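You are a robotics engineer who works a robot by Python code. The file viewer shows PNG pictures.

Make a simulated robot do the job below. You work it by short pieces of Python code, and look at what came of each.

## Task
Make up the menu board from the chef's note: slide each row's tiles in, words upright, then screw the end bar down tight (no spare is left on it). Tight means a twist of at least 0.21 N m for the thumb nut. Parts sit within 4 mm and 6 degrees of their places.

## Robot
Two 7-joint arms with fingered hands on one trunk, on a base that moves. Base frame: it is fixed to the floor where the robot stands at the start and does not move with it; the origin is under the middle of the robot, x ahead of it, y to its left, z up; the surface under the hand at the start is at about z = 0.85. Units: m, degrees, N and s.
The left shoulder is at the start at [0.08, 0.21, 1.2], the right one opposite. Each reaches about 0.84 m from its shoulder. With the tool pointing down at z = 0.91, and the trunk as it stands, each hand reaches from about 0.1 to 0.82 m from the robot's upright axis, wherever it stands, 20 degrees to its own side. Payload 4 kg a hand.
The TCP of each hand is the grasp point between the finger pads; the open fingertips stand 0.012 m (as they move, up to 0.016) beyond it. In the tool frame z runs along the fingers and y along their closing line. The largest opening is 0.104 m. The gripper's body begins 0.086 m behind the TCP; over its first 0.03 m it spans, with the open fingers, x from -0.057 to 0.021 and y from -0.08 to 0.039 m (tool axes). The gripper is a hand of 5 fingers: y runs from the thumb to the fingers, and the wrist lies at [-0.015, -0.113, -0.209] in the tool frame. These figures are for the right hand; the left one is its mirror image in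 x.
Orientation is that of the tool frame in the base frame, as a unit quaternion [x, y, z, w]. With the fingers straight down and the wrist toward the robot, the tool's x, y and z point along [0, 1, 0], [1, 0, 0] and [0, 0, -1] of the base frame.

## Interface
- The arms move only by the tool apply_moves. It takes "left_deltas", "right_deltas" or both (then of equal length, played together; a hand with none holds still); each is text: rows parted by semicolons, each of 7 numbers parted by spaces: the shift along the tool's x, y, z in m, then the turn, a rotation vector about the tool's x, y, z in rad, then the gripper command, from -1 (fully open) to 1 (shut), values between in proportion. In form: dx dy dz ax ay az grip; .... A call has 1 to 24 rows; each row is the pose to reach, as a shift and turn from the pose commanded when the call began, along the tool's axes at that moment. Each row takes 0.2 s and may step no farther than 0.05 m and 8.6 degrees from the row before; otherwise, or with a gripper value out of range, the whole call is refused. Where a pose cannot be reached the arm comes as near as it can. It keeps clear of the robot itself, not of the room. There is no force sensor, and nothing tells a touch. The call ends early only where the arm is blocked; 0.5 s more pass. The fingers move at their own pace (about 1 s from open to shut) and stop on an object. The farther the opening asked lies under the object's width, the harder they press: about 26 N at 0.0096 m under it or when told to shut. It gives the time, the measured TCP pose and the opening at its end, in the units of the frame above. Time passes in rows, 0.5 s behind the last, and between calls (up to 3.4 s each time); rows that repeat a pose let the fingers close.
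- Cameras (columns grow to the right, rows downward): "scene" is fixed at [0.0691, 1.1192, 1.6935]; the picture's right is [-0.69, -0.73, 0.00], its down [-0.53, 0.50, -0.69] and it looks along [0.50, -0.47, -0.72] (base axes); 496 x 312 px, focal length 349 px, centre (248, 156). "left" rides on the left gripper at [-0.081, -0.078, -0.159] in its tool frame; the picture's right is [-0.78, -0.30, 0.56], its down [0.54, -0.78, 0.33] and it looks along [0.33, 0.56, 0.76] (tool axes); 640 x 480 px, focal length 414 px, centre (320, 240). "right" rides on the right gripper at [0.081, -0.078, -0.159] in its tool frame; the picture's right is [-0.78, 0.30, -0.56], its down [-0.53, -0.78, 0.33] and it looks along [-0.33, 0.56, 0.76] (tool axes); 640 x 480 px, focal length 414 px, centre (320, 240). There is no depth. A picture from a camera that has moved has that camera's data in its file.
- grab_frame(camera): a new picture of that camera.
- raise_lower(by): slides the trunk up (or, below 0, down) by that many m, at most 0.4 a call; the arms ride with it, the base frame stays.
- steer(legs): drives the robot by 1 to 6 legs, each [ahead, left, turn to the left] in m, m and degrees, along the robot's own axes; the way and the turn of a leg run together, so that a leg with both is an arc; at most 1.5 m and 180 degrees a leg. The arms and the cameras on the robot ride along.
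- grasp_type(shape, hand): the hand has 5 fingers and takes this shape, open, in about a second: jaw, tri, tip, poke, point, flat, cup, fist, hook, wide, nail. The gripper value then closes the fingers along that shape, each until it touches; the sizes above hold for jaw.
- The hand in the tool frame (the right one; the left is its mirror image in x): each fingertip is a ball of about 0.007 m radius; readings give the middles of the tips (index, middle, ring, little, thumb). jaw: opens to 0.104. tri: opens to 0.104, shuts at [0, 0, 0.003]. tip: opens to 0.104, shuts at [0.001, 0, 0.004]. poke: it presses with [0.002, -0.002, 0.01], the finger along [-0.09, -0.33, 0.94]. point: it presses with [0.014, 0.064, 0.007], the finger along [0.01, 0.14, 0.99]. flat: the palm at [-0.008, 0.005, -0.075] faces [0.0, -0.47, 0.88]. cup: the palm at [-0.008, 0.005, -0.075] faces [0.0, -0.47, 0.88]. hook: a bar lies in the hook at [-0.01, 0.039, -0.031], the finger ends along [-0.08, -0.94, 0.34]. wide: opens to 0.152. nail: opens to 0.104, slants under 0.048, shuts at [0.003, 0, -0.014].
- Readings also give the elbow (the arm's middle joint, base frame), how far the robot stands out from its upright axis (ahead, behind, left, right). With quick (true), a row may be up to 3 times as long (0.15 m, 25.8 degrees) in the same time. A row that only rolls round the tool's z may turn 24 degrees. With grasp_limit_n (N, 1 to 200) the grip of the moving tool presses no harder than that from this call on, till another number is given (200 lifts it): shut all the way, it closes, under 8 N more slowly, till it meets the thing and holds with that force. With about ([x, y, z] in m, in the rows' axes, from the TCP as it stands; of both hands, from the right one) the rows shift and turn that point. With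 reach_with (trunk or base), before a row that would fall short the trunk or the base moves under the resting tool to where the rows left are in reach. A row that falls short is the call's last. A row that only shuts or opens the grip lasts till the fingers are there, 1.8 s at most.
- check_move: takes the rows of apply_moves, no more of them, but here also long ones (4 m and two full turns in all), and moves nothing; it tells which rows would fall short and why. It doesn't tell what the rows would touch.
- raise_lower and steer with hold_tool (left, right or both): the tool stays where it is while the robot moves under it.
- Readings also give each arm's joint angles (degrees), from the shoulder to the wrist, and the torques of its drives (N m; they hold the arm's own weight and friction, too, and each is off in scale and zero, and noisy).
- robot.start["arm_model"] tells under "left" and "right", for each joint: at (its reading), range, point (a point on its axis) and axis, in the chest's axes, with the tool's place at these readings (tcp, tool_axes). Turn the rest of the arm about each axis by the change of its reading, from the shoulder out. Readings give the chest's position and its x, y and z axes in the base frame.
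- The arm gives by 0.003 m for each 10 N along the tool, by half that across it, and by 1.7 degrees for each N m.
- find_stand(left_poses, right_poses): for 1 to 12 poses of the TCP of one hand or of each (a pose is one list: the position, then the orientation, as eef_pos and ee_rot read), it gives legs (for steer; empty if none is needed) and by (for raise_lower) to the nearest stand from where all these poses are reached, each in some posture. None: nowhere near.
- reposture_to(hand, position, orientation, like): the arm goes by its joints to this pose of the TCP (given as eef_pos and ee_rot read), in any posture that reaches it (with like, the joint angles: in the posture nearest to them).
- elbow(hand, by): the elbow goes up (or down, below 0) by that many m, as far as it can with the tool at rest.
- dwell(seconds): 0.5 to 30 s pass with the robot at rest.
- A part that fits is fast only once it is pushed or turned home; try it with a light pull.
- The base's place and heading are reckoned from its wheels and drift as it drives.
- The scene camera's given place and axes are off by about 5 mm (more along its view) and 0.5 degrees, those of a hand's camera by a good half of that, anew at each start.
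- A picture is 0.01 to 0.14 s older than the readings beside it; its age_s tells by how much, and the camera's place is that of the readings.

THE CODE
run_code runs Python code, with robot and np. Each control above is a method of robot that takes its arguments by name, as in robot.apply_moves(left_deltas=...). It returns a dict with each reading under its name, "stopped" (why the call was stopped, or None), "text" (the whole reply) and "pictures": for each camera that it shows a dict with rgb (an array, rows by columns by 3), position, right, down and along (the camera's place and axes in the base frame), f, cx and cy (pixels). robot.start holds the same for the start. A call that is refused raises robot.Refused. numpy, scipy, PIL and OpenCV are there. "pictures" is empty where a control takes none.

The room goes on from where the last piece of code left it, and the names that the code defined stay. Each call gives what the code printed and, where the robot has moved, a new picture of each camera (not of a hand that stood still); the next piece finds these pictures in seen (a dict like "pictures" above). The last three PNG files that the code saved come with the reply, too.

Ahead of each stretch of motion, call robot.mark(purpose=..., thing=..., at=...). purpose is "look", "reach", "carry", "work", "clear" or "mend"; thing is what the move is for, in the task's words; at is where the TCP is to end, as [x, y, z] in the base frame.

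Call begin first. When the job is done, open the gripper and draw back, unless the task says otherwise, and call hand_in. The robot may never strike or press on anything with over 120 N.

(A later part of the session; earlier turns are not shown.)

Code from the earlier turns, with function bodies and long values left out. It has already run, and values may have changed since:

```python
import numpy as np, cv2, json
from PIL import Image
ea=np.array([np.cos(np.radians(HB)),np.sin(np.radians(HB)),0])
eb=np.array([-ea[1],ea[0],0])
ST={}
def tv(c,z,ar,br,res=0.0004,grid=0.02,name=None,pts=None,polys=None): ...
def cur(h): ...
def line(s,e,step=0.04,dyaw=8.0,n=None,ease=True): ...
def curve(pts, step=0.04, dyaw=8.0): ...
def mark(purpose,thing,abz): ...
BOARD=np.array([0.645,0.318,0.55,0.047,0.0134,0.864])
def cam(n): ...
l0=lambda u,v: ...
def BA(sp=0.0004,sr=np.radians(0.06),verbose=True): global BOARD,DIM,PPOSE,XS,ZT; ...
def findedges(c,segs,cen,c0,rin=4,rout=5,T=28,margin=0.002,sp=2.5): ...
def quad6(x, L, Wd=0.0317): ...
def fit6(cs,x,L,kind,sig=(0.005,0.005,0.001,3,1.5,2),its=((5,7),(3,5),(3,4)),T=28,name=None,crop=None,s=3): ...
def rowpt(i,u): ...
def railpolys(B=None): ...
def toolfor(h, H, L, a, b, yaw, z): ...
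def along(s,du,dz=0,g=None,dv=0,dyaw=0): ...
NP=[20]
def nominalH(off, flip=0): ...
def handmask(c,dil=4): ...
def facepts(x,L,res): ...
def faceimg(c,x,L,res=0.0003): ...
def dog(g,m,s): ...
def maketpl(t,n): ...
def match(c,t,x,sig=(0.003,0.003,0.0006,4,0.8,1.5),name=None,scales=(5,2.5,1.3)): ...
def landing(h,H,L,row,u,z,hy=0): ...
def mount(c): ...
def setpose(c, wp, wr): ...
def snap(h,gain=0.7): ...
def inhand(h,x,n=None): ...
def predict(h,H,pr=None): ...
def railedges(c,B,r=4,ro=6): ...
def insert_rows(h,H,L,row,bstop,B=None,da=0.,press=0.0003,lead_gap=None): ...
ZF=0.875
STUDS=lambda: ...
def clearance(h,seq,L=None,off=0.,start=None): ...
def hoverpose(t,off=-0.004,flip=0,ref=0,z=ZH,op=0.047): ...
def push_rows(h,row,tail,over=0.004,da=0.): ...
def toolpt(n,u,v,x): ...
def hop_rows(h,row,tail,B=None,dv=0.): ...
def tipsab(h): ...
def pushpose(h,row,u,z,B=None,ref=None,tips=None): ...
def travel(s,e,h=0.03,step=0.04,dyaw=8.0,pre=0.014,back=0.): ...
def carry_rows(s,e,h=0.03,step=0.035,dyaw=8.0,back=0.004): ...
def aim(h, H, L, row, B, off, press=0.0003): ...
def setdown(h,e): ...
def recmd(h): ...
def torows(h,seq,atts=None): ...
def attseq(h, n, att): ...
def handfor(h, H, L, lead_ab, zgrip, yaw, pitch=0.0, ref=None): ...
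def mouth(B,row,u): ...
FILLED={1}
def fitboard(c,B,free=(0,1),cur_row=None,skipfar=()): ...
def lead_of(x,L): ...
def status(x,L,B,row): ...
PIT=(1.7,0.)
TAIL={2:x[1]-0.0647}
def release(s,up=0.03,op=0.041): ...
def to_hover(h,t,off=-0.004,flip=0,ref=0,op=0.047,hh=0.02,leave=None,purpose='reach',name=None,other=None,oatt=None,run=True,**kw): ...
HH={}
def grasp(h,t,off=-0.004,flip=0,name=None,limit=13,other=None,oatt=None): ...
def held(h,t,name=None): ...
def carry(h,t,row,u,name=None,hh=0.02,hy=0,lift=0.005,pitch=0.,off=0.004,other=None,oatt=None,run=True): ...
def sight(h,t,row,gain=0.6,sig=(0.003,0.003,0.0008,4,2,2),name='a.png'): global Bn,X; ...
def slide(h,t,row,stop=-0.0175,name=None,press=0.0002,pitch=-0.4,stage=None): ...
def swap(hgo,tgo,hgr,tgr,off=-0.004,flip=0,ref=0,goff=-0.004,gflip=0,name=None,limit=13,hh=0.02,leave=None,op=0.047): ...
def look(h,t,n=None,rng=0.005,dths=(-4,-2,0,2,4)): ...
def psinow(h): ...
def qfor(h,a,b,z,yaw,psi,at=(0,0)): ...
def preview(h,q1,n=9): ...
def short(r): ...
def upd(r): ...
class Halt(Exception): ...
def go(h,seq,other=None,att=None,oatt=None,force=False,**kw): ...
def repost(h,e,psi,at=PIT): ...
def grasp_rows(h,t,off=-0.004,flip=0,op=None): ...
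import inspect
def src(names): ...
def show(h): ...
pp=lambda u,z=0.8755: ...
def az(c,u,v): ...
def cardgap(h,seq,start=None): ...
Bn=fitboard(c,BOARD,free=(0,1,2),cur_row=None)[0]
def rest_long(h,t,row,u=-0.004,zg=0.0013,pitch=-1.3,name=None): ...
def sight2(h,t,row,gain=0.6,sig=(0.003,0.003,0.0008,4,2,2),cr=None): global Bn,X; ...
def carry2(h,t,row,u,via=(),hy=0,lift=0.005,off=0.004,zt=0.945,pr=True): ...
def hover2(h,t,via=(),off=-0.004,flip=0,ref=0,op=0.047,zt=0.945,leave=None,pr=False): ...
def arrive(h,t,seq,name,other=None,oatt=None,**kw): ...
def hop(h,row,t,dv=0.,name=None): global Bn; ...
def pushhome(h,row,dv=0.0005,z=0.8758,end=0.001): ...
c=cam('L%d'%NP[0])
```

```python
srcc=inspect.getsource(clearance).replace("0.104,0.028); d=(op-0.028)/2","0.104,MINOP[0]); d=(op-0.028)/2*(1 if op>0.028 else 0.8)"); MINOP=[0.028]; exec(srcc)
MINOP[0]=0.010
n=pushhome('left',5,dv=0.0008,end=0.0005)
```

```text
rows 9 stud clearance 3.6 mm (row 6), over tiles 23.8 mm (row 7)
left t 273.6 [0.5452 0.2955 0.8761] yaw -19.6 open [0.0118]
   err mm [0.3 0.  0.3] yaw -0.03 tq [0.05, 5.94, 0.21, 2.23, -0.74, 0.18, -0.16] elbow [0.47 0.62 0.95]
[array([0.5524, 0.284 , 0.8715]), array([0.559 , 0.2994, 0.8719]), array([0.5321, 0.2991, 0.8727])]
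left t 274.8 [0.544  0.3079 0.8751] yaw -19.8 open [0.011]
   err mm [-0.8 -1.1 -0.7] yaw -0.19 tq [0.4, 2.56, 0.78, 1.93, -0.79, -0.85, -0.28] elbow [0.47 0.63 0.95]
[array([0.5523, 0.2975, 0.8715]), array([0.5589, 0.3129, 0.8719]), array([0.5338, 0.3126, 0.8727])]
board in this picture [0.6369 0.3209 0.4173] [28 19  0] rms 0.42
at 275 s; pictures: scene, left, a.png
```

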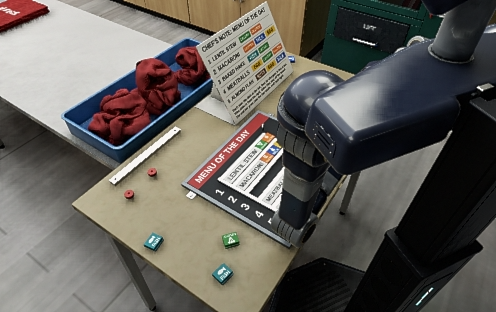

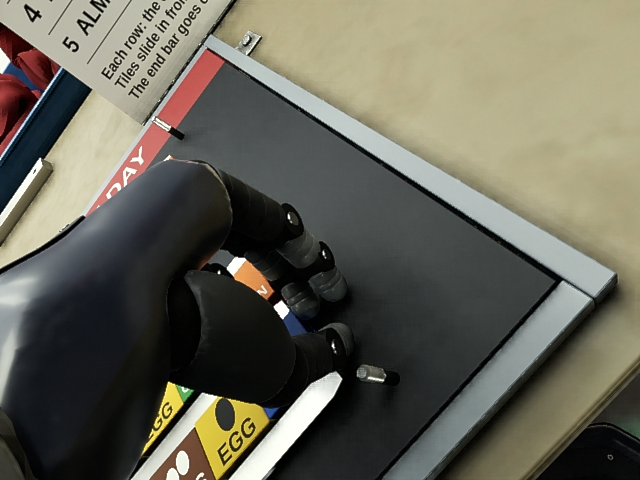

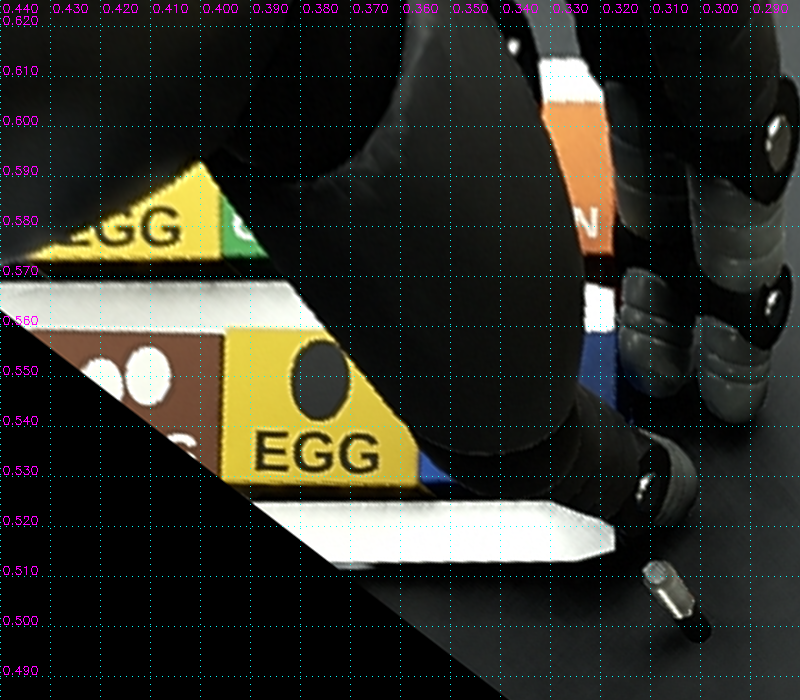

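```python
FILLED.add(5)
s=cur('left'); lv=[along(s,-0.004,0,dv=0.001),along(s,-0.006,0.010,dv=0.003),along(s,-0.006,0.026,dv=0.006)]
seq,cl=hover2('left','FISH_F',via=[(0.82,0.38,-10),(0.90,0.70,8)],ref=10,leave=lv); assert cl>0.002; MINOP[0]=0.028
g=grasp_rows('right','HAKE',-0.055,0); k=len(seq)-len(g)-5; oth=[cur('right')]*k+g
n=arrive('left','FISH_F',seq,'FISH tile',other=oth,oatt=(PIT,k,k+1),grasp_limit_n=200)
X=held('right','HAKE',name='b.png')
```

```text
rows 23 stud clearance 6.0 mm (row 1), over tiles 23.8 mm (row 1)
   card gap 154 mm (row 9)
left t 280.5 [0.7765 0.8293 0.8919] yaw 9.4 open [0.0464]
   err mm [-0.1  0.7 -1.1] yaw -0.10 tq [-0.18, 4.41, -0.67, 2.92, 0.76, 0.95, -0.03] elbow [0.52 0.59 0.95]
right t 280.5 [ 0.5503 -0.089   0.8625] yaw 0.7 open [0.0229]
   err mm [-0.3  0.5 -1.8] yaw -0.08 tq [-3.23, 8.65, 1.78, 3.49, 0.64, 0.55, 0.16] elbow [0.17 0.04 1.07]
   fused-cmd [ 0.4  0.8 -1.2] rot [-0.06 -0.36 -0.11]
L110 FISH_F [0.7759 0.8326 9.4651] -> [0.7752 0.8334 9.3132 0.0399 0.0311] [27 23 15 19] 0.19
[16.2, 12.2, 70.2, 110.7, 16.6, -87.5, -44.5]
   fused-cmd [-1.3  0.2 -1.2] rot [ 0.12 -0.05 -0.14]
match HAKE [ 0.5485 -0.0346  0.8615  1.3138 -0.0028 -0.1918] ncc 0.998 seen 0.87
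   in hand [ 0.0548 -0.0009  0.0022] [[0.0082, 0.0192, 0.004], [-0.0095, 0.0204, 0.0038], [-0.0006, -0.0222, 0.0035]]
at 281 s; pictures: scene, right, left, a.png, b.png
```

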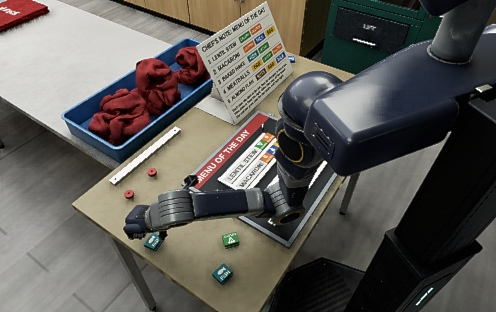

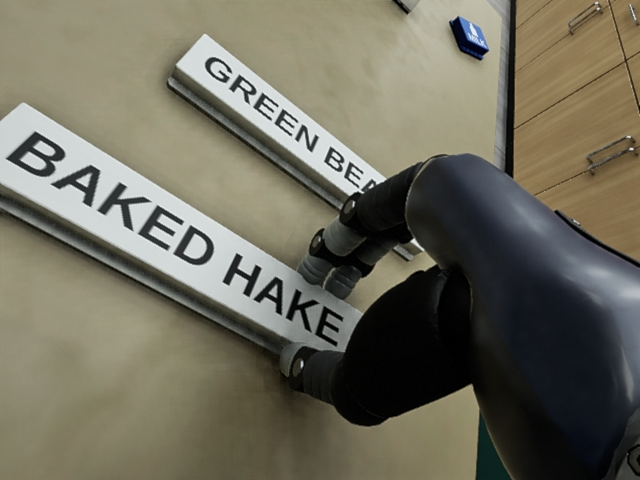

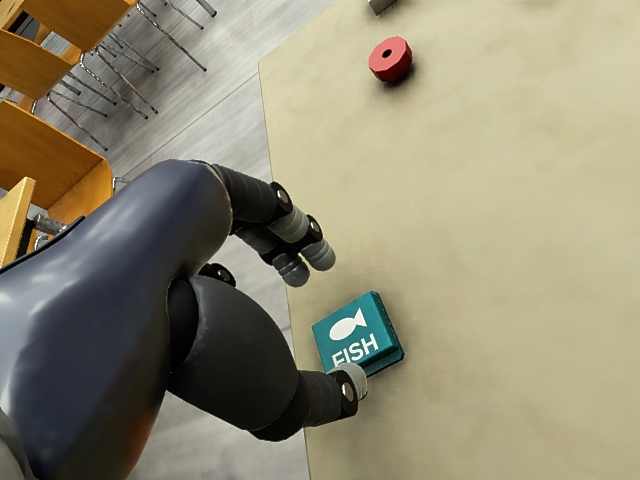

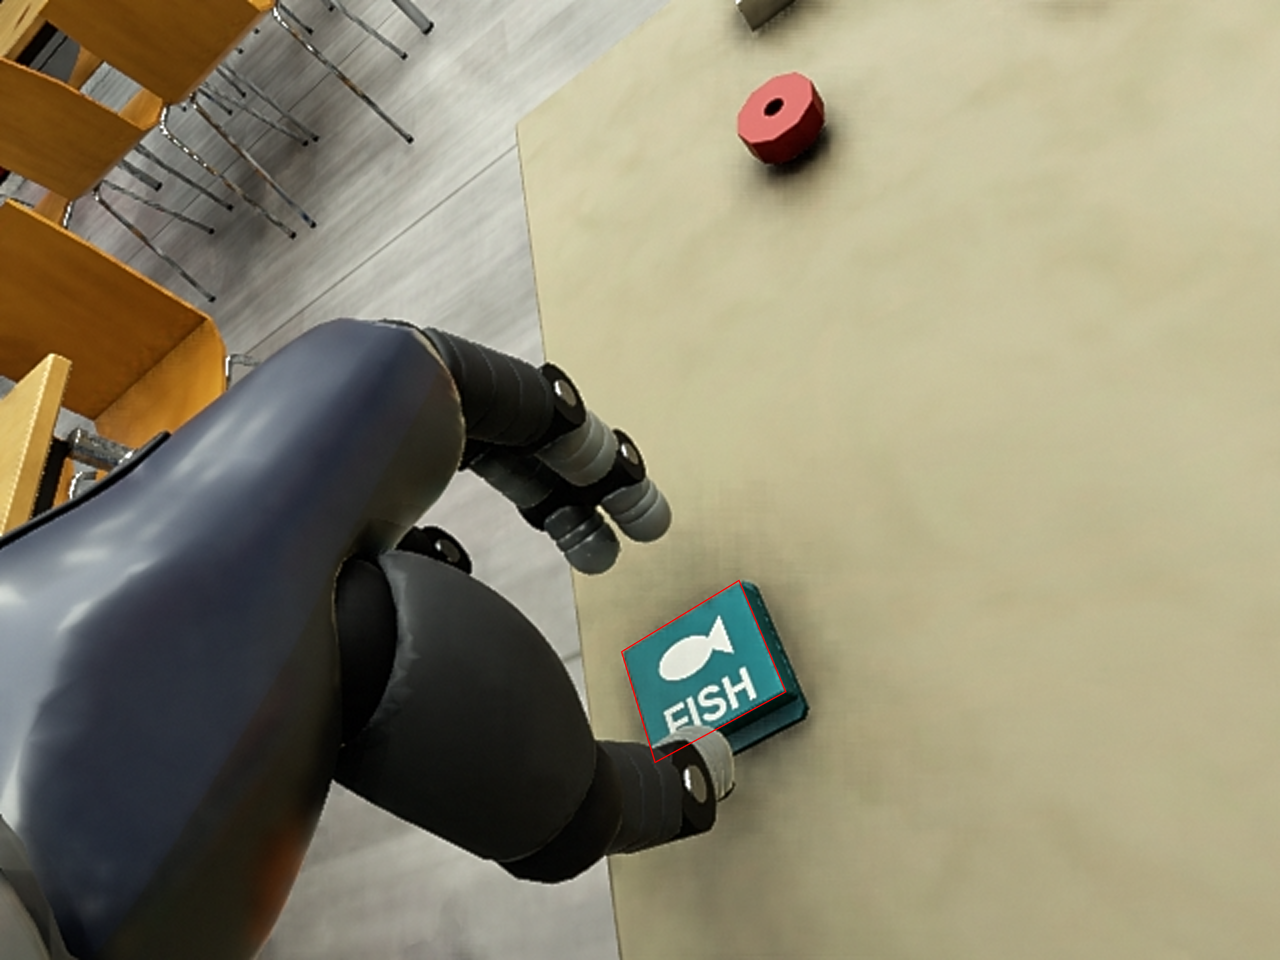

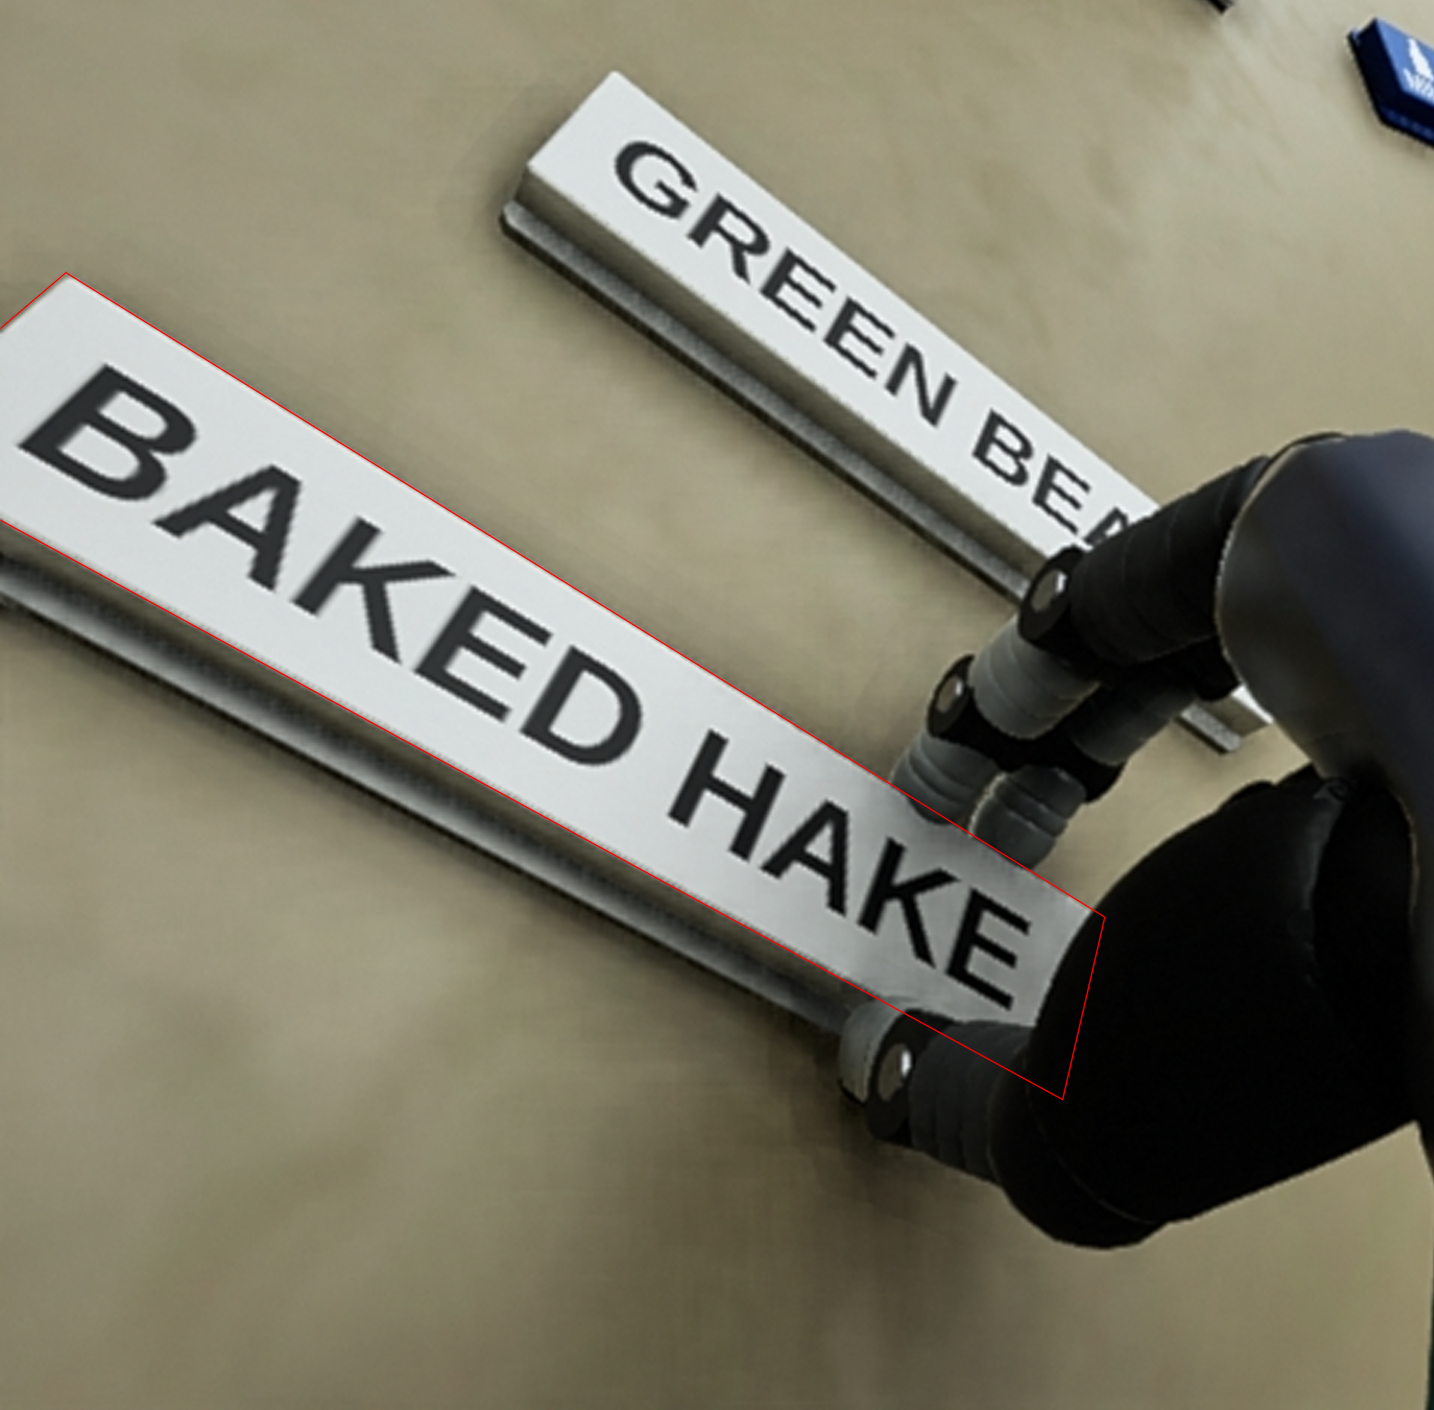

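```python
h='right'; L=0.17; s0=cur(h); Hg=HH[h]
e,at=handfor(h,HH[h],L,mouth(BOARD,3,-0.014),ZF+0.012,BOARD[2],0,ref=0); print(e,at)
path=[along(s0,0,0.005),along(s0,0,0.016)]
path+=curve([path[-1],np.r_[s0[:2],0.93,s0[3],1],np.r_[0.62,0.02,0.93,0,1],np.r_[e[0],e[1]-0.02,0.925,e[3],1],along(e,-0.004,0.012)],0.03,8.2)+[along(e,-0.001,0.004),e]
for q in path: print(q.round(3))
assert clearance(h,path,L,0.055)>0.004
mark('carry','BAKED HAKE tile',e); go(h,path,att=(at,2,len(path)-3))
n=sight2(h,'HAKE',3,0.6,sig=(0.003,0.003,0.0008,4,3,2),cr=None)
```

```text
[ 0.6412  0.1679  0.8892 -0.2145  1.    ] [1.9286 0.0591]
[ 0.55  -0.089  0.869  0.682  1.   ]
[ 0.55  -0.089  0.88   0.682  1.   ]
[ 0.552 -0.086  0.893  0.66   1.   ]
[ 0.564 -0.065  0.91   0.547  1.   ]
[ 0.576 -0.04   0.917  0.424  1.   ]
[ 0.588 -0.014  0.921  0.306  1.   ]
[0.6   0.013 0.923 0.197 1.   ]
[0.61  0.041 0.924 0.096 1.   ]
[0.619 0.068 0.923 0.004 1.   ]
[ 0.627  0.096  0.921 -0.078  1.   ]
[ 0.635  0.124  0.917 -0.148  1.   ]
[ 0.64   0.152  0.909 -0.202  1.   ]
[ 0.641  0.164  0.901 -0.215  1.   ]
[ 0.641  0.167  0.893 -0.215  1.   ]
[ 0.641  0.168  0.889 -0.215  1.   ]
   rows 15 stud clearance 107.4 mm (row 14), over tiles 9000.0 mm (row None)
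right t 284.0 [0.6403 0.1676 0.8888] yaw -0.1 open [0.0219]
   err mm [-0.9 -0.3 -0.4] yaw 0.15 tq [-1.74, 5.32, 1.56, 4.99, -0.06, 1.05, 0.06] elbow [0.24 0.07 1.03]
   fused-cmd [-1.4 -0.6  0.3] rot [ 0.15 -0.05  0.18]
board in this picture [0.6398 0.3194 0.4173] [0 0 7] rms 0.17
match HAKE [ 0.6399  0.2224  0.8836  0.238  -3.4147 -0.6488] ncc 0.994 seen 0.87
   front: -0.3 mm off line, -12.3 mm in, top z 0.8785; yaw -0.2 pitch -3.4 roll -0.6
at 284 s; pictures: scene, right, a.png
```

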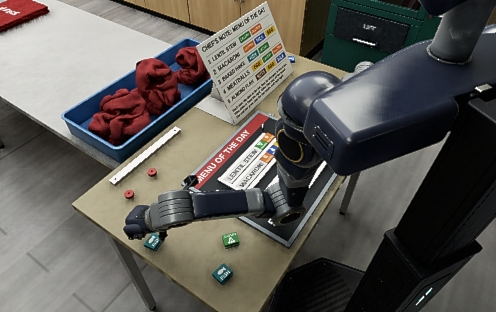

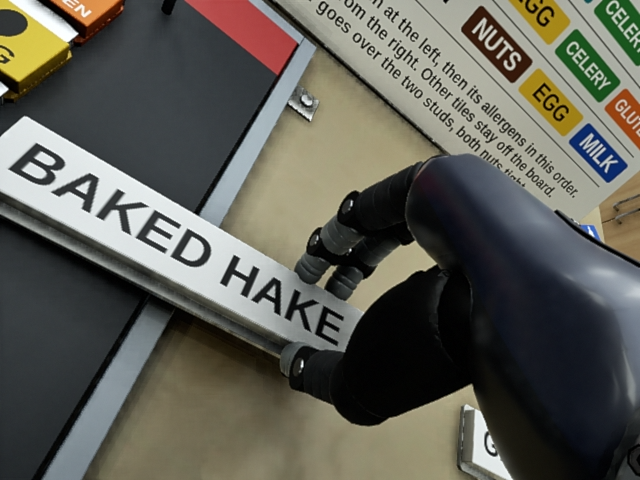

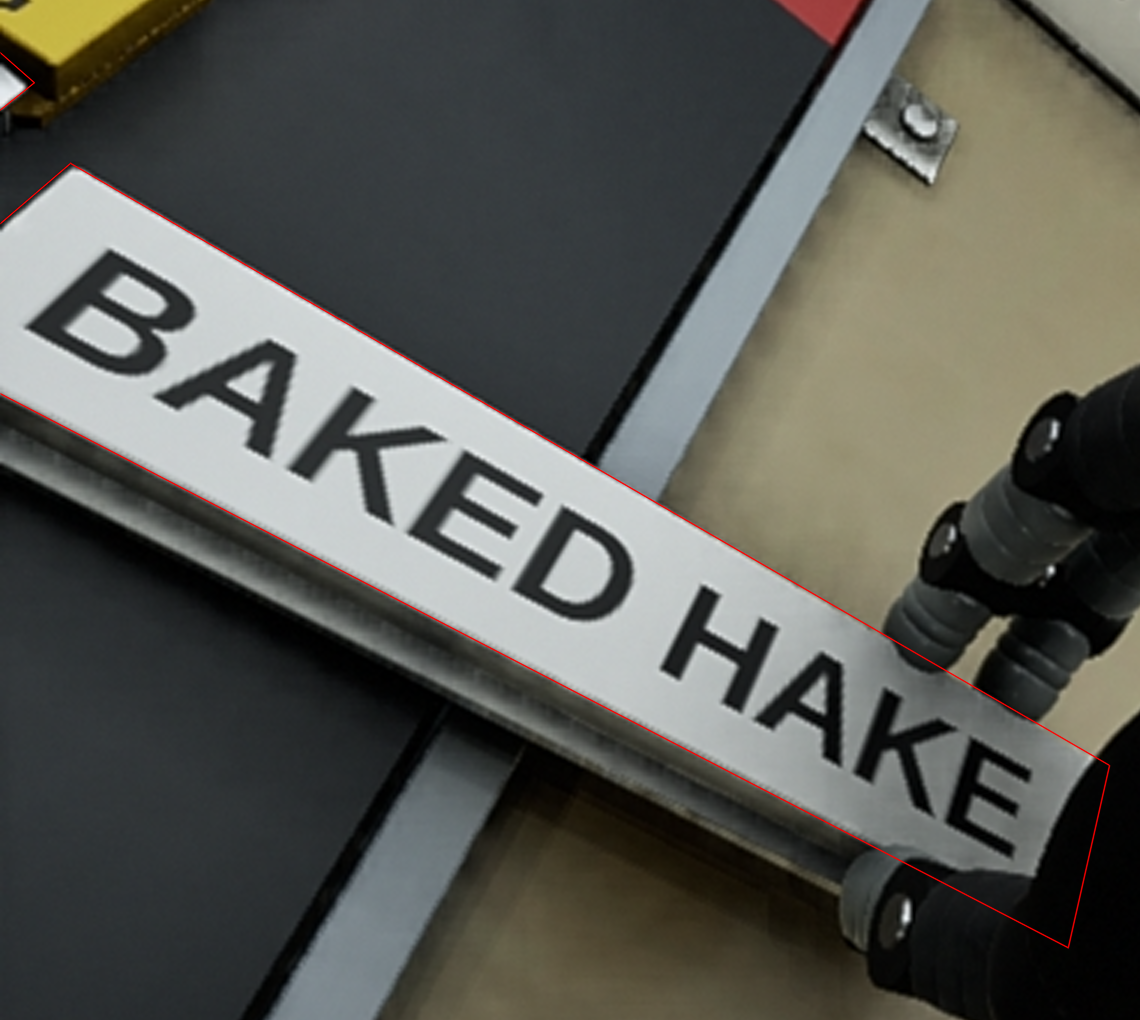

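```python
s=cur(h); e=along(s,0.008,0.8789-s[2],dv=-0.0005); seq=[along(e,-0.005,0.004),along(e,-0.002,0.0007),e]
go(h,seq,att=((2.2,0.3),0,1)); n=sight2(h,'HAKE',3,0); c=cam(n)
i1=tv(c,0.8715,(0.62,0.80),(0.26,0.35),res=0.0002,grid=0.01,polys=[np.c_[p@ea,p@eb] for p in railpolys(Bn)])
i2=tv(c,0.875,(0.62,0.80),(0.26,0.35),res=0.0002,grid=0.01)
Image.fromarray(np.hstack([i1,i2])).save('b.png')
```

```text
right t 285.2 [0.6402 0.1768 0.8782] yaw 0.1 open [0.0217]
   err mm [ 0.4  1.1 -0.7] yaw 0.21 tq [-2.03, 4.87, 0.9, 4.19, -0.23, 0.71, 0.04] elbow [0.24 0.07 1.03]
board in this picture [0.6388 0.3206 0.4173] [ 0  0 12] rms 0.09
match HAKE [ 0.6381  0.2317  0.8763  1.2916 -0.6008 -0.1677] ncc 0.996 seen 0.87
   front: -2.6 mm off line, -4.2 mm in, top z 0.8754; yaw 0.9 pitch -0.6 roll -0.2
at 285 s; pictures: scene, right, a.png, b.png
```

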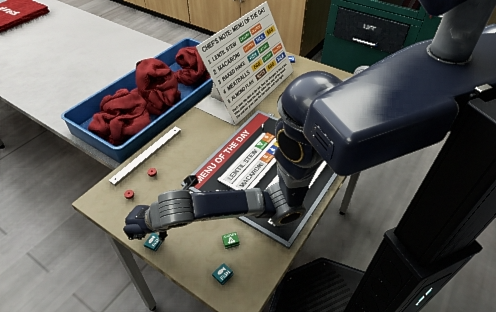

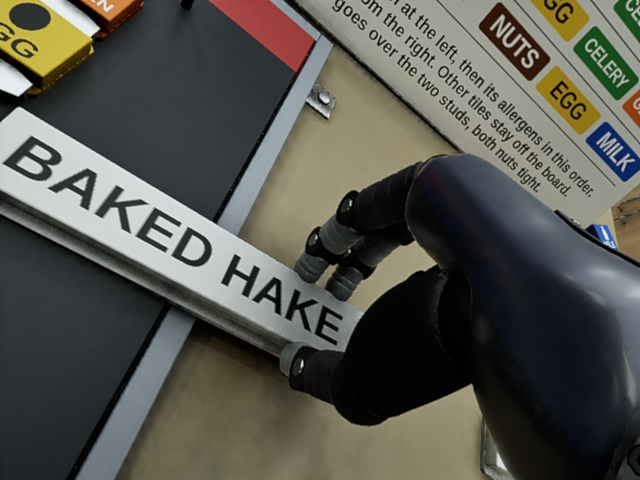

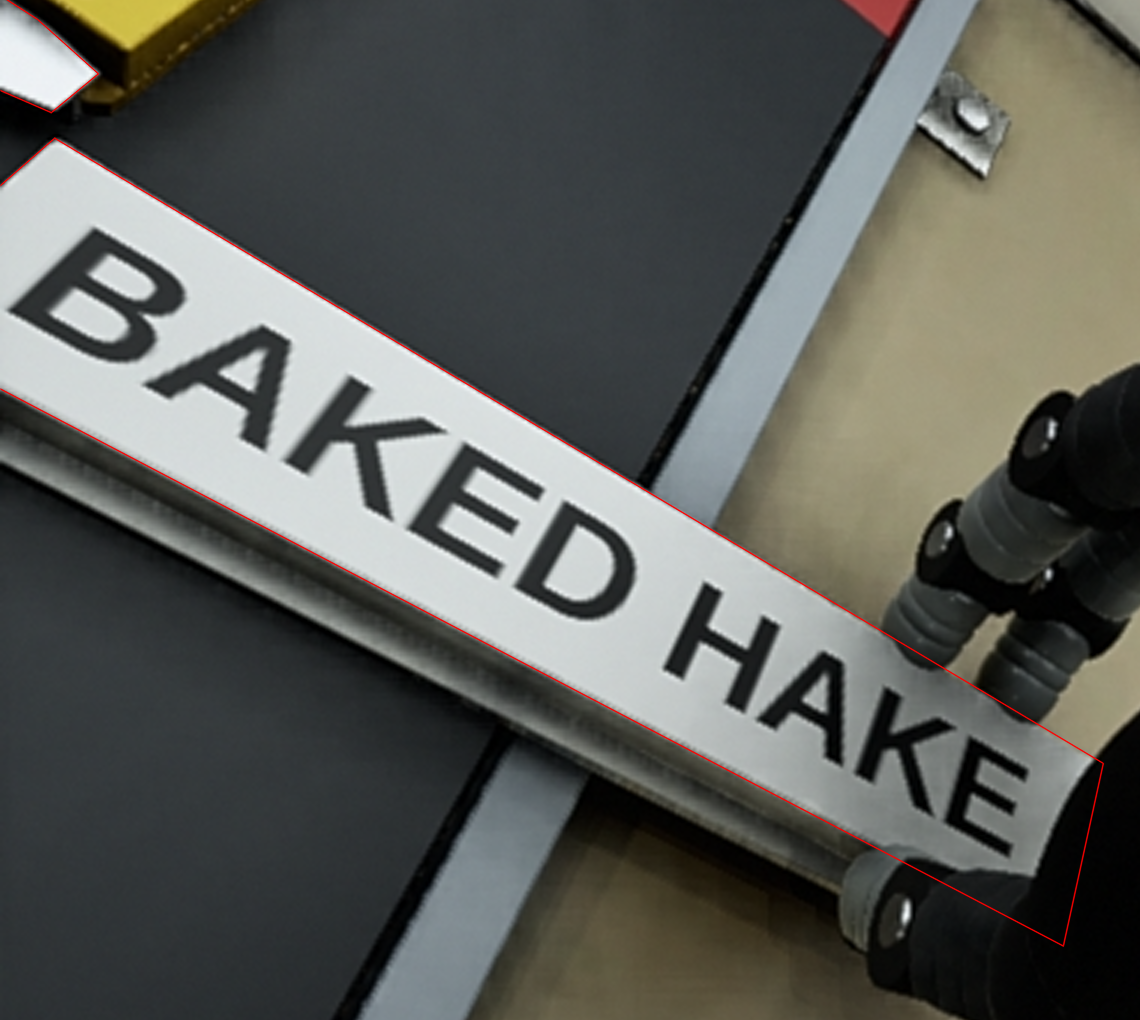

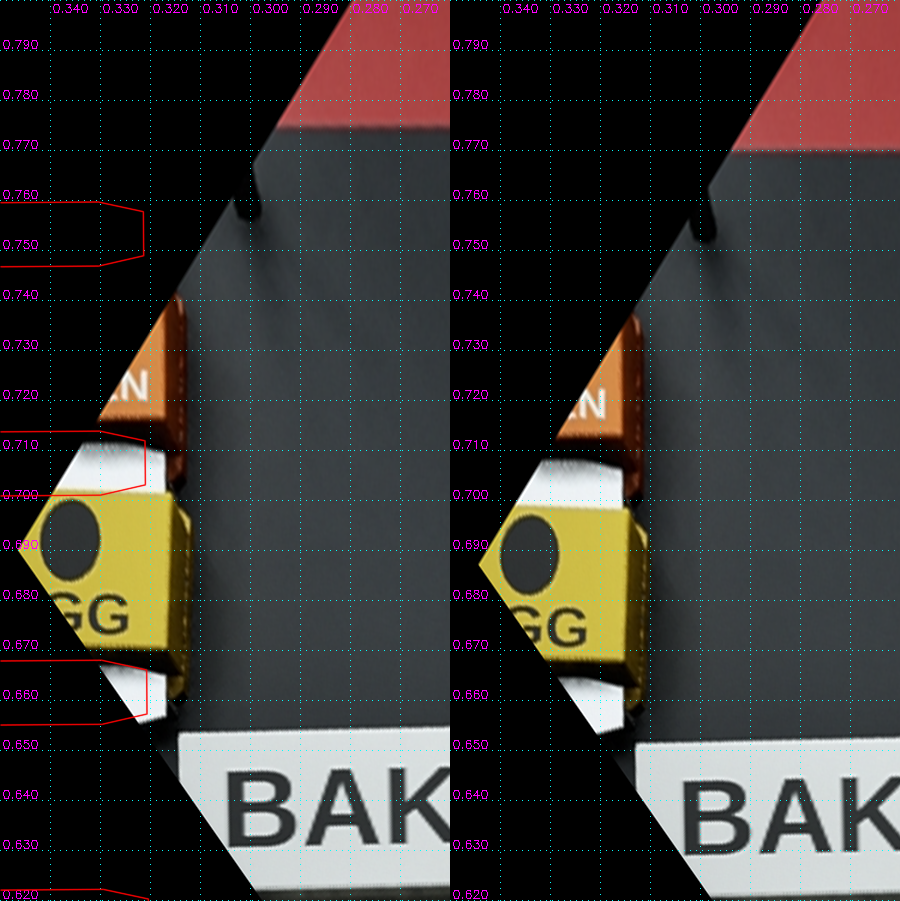

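```python
s=cur(h); e=along(s,0,0.0002,dv=0.0002,dyaw=-0.95)
mark('work','BAKED HAKE tile',np.r_[e[0],0.303,e[2]])
go(h,[e,along(e,0.0015)]); n=sight2(h,'HAKE',3,0); off=status(X,0.17,Bn,3)
if abs(off)<0.0013:
    e=along(cur(h),0,dv=-off*0.6); go(h,[along(e,d) for d in (0.003,0.007,0.011,0.015)]); n=sight2(h,'HAKE',3,0)
```

```text
right t 285.8 [0.6399 0.1771 0.8775] yaw -1.0 open [0.0223]
   err mm [-0.1  0.  -1.6] yaw 0.10 tq [-2.6, 4.9, 1.26, 4.08, -0.12, 0.91, 0.11] elbow [0.24 0.07 1.02]
board in this picture [0.6375 0.3198 0.4173] [ 1  0 12] rms 0.09
match HAKE [ 0.6399  0.2319  0.8756 -0.5115 -0.2762  0.2909] ncc 0.998 seen 0.87
   front: 3.1 mm off line, -3.2 mm in, top z 0.8752; yaw -0.9 pitch -0.3 roll 0.3
   front: 3.1 mm off line, -3.2 mm in, top z 0.8752; yaw -0.9 pitch -0.3 roll 0.3
at 286 s; pictures: scene, a.png
```

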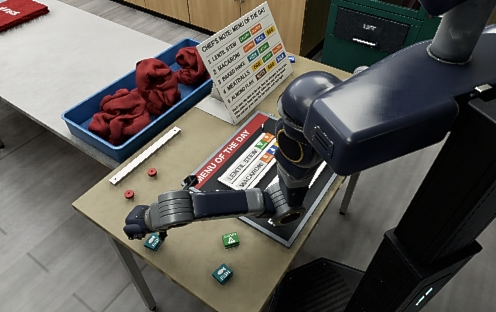

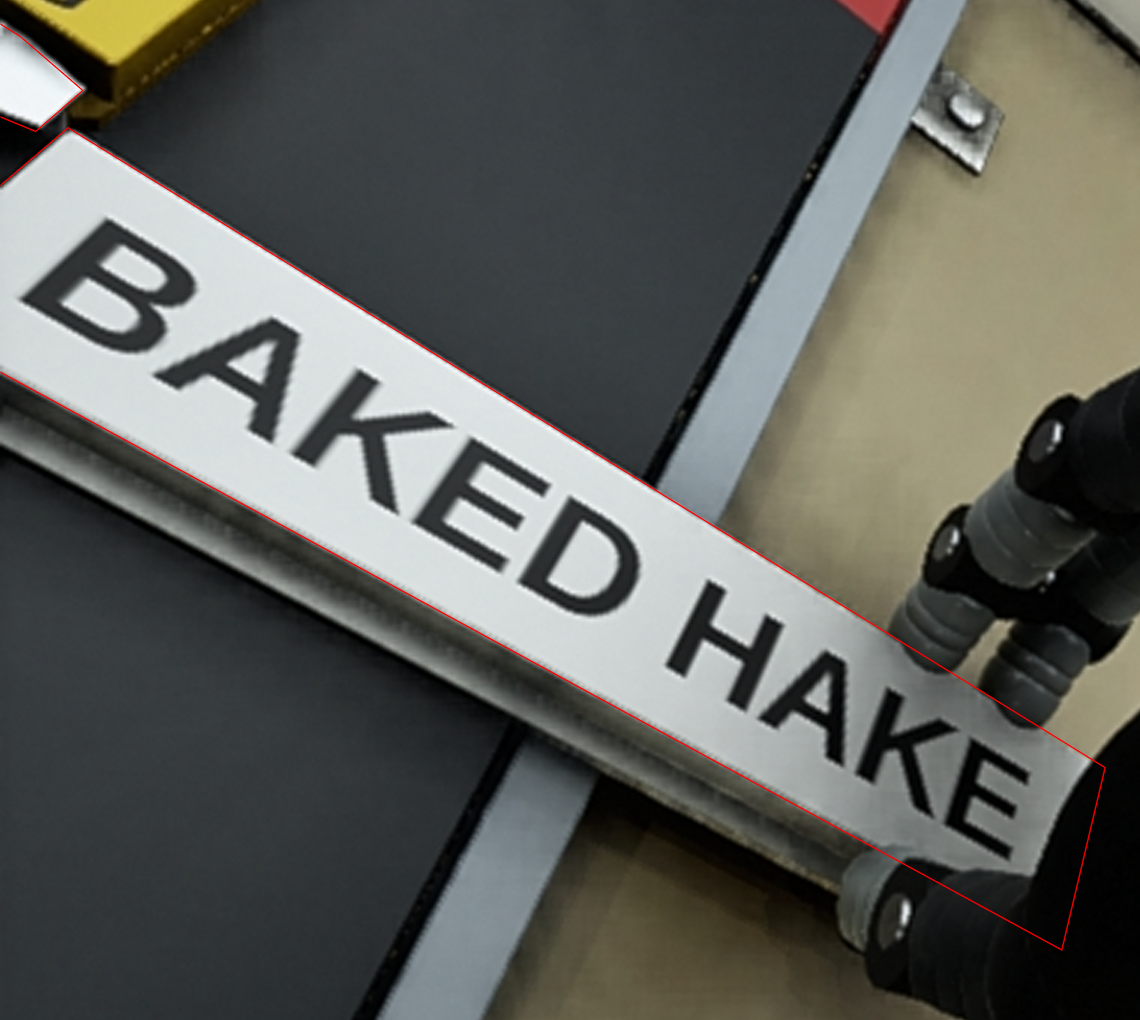

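```python
s=cur(h); e=along(s,0,0.0003,dv=-0.0007,dyaw=0.85)
go(h,[e,along(e,0.001)]); n=sight2(h,'HAKE',3,0); off=status(X,0.17,Bn,3)
if abs(off)<0.0016:
    e=along(cur(h),0,dv=-off*0.6); go(h,[along(e,d) for d in (0.003,0.007,0.011,0.015)]); n=sight2(h,'HAKE',3,0)
```

```text
right t 287.1 [0.6411 0.1793 0.8788] yaw -0.4 open [0.022]
   err mm [ 1.8  1.2 -0.6] yaw -0.17 tq [-2.37, 5.01, 1.65, 4.44, -0.24, 0.89, 0.05] elbow [0.24 0.08 1.02]
board in this picture [0.6386 0.3206 0.4173] [ 1  0 11] rms 0.12
match HAKE [ 0.6404  0.2342  0.8764 -0.5207 -0.2158  0.6633] ncc 0.998 seen 0.87
   front: 2.5 mm off line, -1.7 mm in, top z 0.8761; yaw -0.9 pitch -0.2 roll 0.7
   front: 2.5 mm off line, -1.7 mm in, top z 0.8761; yaw -0.9 pitch -0.2 roll 0.7
at 287 s; pictures: scene, a.png
```

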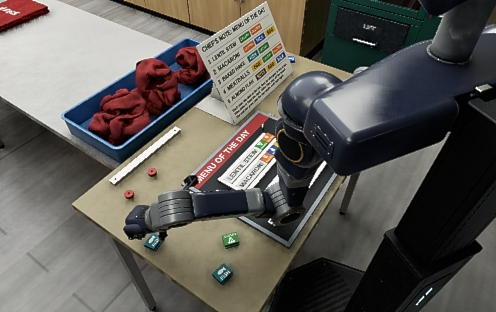

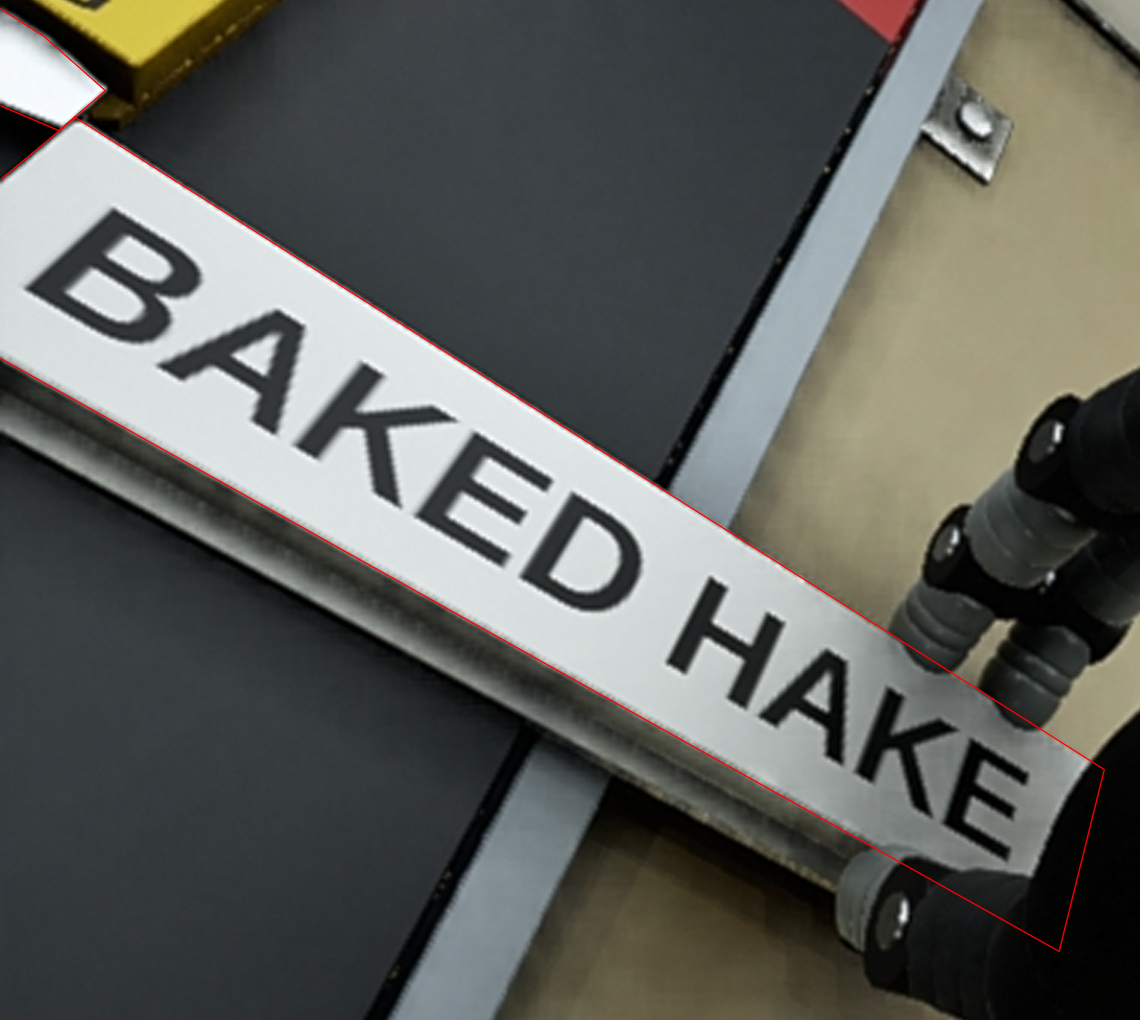

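```python
s=cur(h); e=along(s,0,0.0002,dv=-0.0002,dyaw=0.35)
go(h,[along(e,-0.002),along(e,-0.004)]); n=sight2(h,'HAKE',3,0); off=status(X,0.17,Bn,3)
if abs(off)<0.0016:
    e=along(cur(h),0,dv=-off*0.5); go(h,[along(e,d) for d in (0.004,0.008,0.012,0.016)]); n=sight2(h,'HAKE',3,0)
```

```text
right t 288.0 [0.6408 0.1757 0.8784] yaw 0.1 open [0.022]
   err mm [ 1.7  1.6 -1.2] yaw -0.04 tq [-2.01, 5.74, 1.93, 5.09, -0.22, 0.69, 0.11] elbow [0.24 0.07 1.02]
board in this picture [0.6398 0.3196 0.4173] [ 0  0 10] rms 0.07
match HAKE [ 0.64    0.2303  0.876  -0.4652 -0.15    0.5579] ncc 0.998 seen 0.87
   front: 0.9 mm off line, -4.5 mm in, top z 0.8758; yaw -0.9 pitch -0.2 roll 0.6
   front: 0.9 mm off line, -4.5 mm in, top z 0.8758; yaw -0.9 pitch -0.2 roll 0.6
right t 289.1 [0.6395 0.1925 0.8793] yaw 0.2 open [0.022]
   err mm [ 1.   2.4 -0.3] yaw 0.05 tq [-2.45, 4.69, 1.43, 4.74, -0.27, 0.74, 0.17] elbow [0.24 0.08 1.02]
board in this picture [0.6381 0.3211 0.4173] [10  2 15] rms 0.37
match HAKE [ 0.6388  0.2474  0.8764 -0.4137 -0.5927  0.6076] ncc 0.997 seen 0.87
   front: 1.4 mm off line, 11.1 mm in, top z 0.8755; yaw -0.8 pitch -0.6 roll 0.6
at 289 s; pictures: scene, right, a.png
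```

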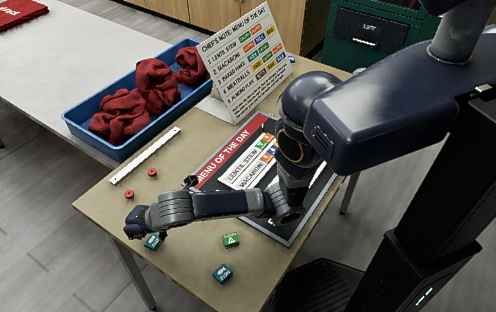

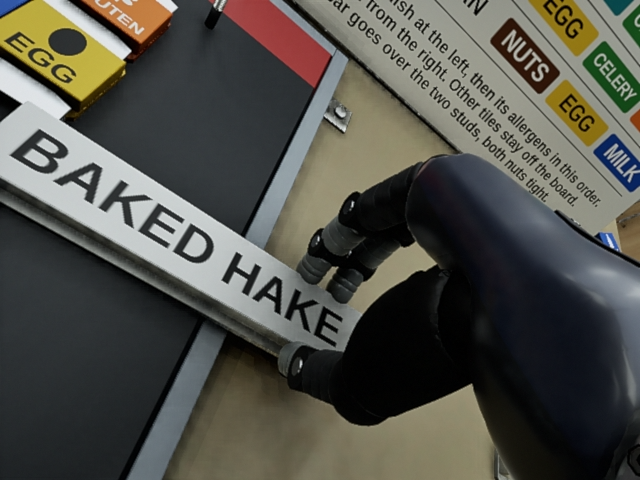

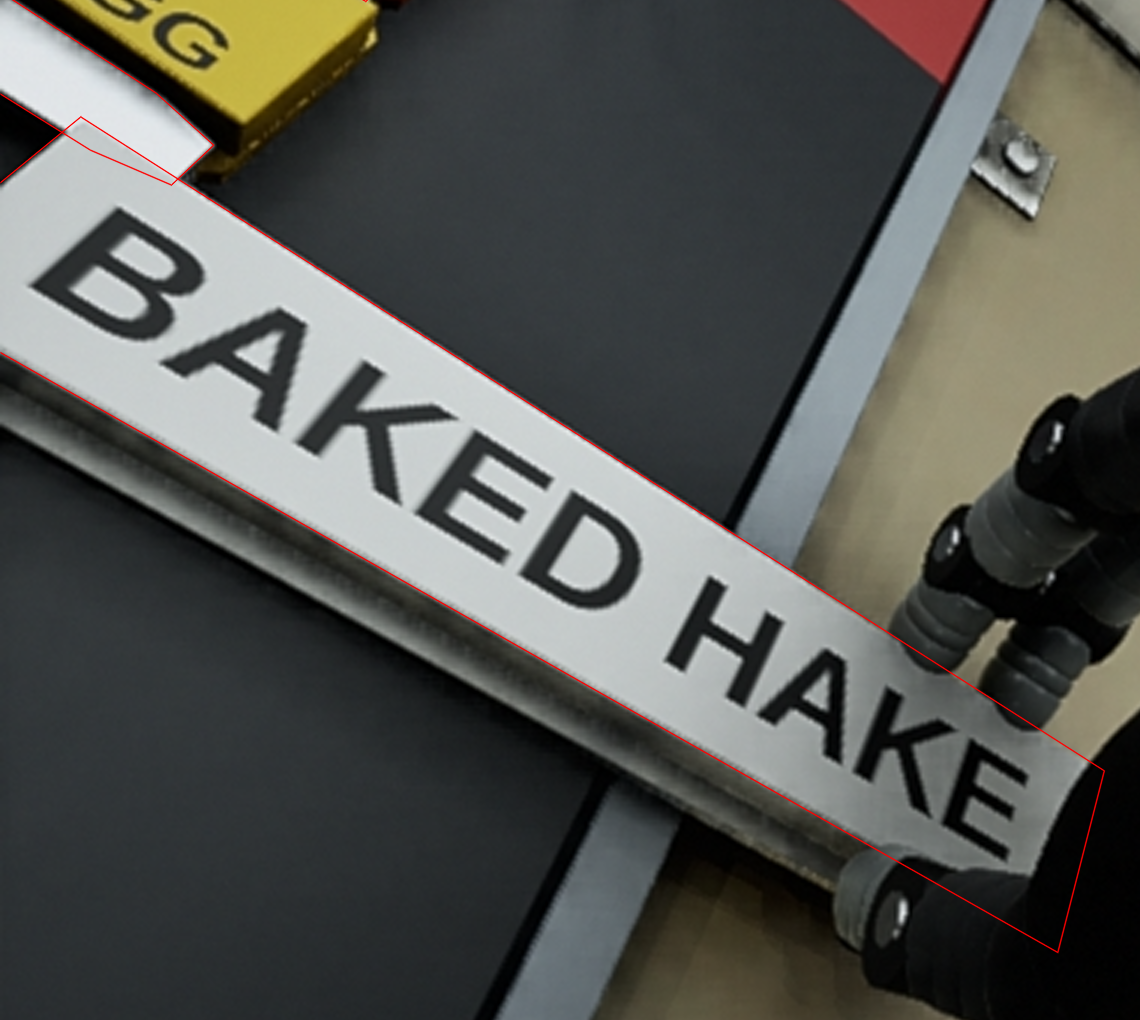

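```python
s=cur(h); du=mouth(Bn,3,0)[1]-0.0195-s[1]; print(du)
s1=along(s,0.008,-0.0002,dyaw=0.5)
seq=[s1]+line(s1,along(s,du-0.012,-0.0012,dyaw=0.6),0.011,ease=False)+[along(s,du-d,-0.0013,dyaw=0.6) for d in (0.006,0.002,0)]
go(h,seq,att=((1.8,0.3),0,3)); n=sight2(h,'HAKE',3,0,cr=3); TAIL[3]=X[1]-0.1695/2; print(TAIL,(TAIL[3]-mouth(Bn,3,0)[1])*1e3)
```

```text
0.11147826671633307
right t 292.1 [0.6409 0.3029 0.8765] yaw 0.5 open [0.022]
   err mm [ 3.2  1.4 -1.8] yaw -0.23 tq [-3.02, 3.57, -0.67, 4.73, 0.21, 0.16, 0.04] elbow [0.28 0.12 0.99]
board in this picture [0.6388 0.3217 0.4173] [137   0  21] rms 1.12
match HAKE [ 0.639   0.3576  0.8747  0.0916 -0.0511  0.3938] ncc 0.994 seen 0.87
   front: 1.0 mm off line, 120.6 mm in, top z 0.8746; yaw -0.3 pitch -0.1 roll 0.4
{2: np.float64(0.28516327594544927), 4: np.float64(0.2890248908518263), 5: 0.2725, 3: np.float64(0.2728153969636315)} -48.91541235947927
at 292 s; pictures: scene, right, a.png
```

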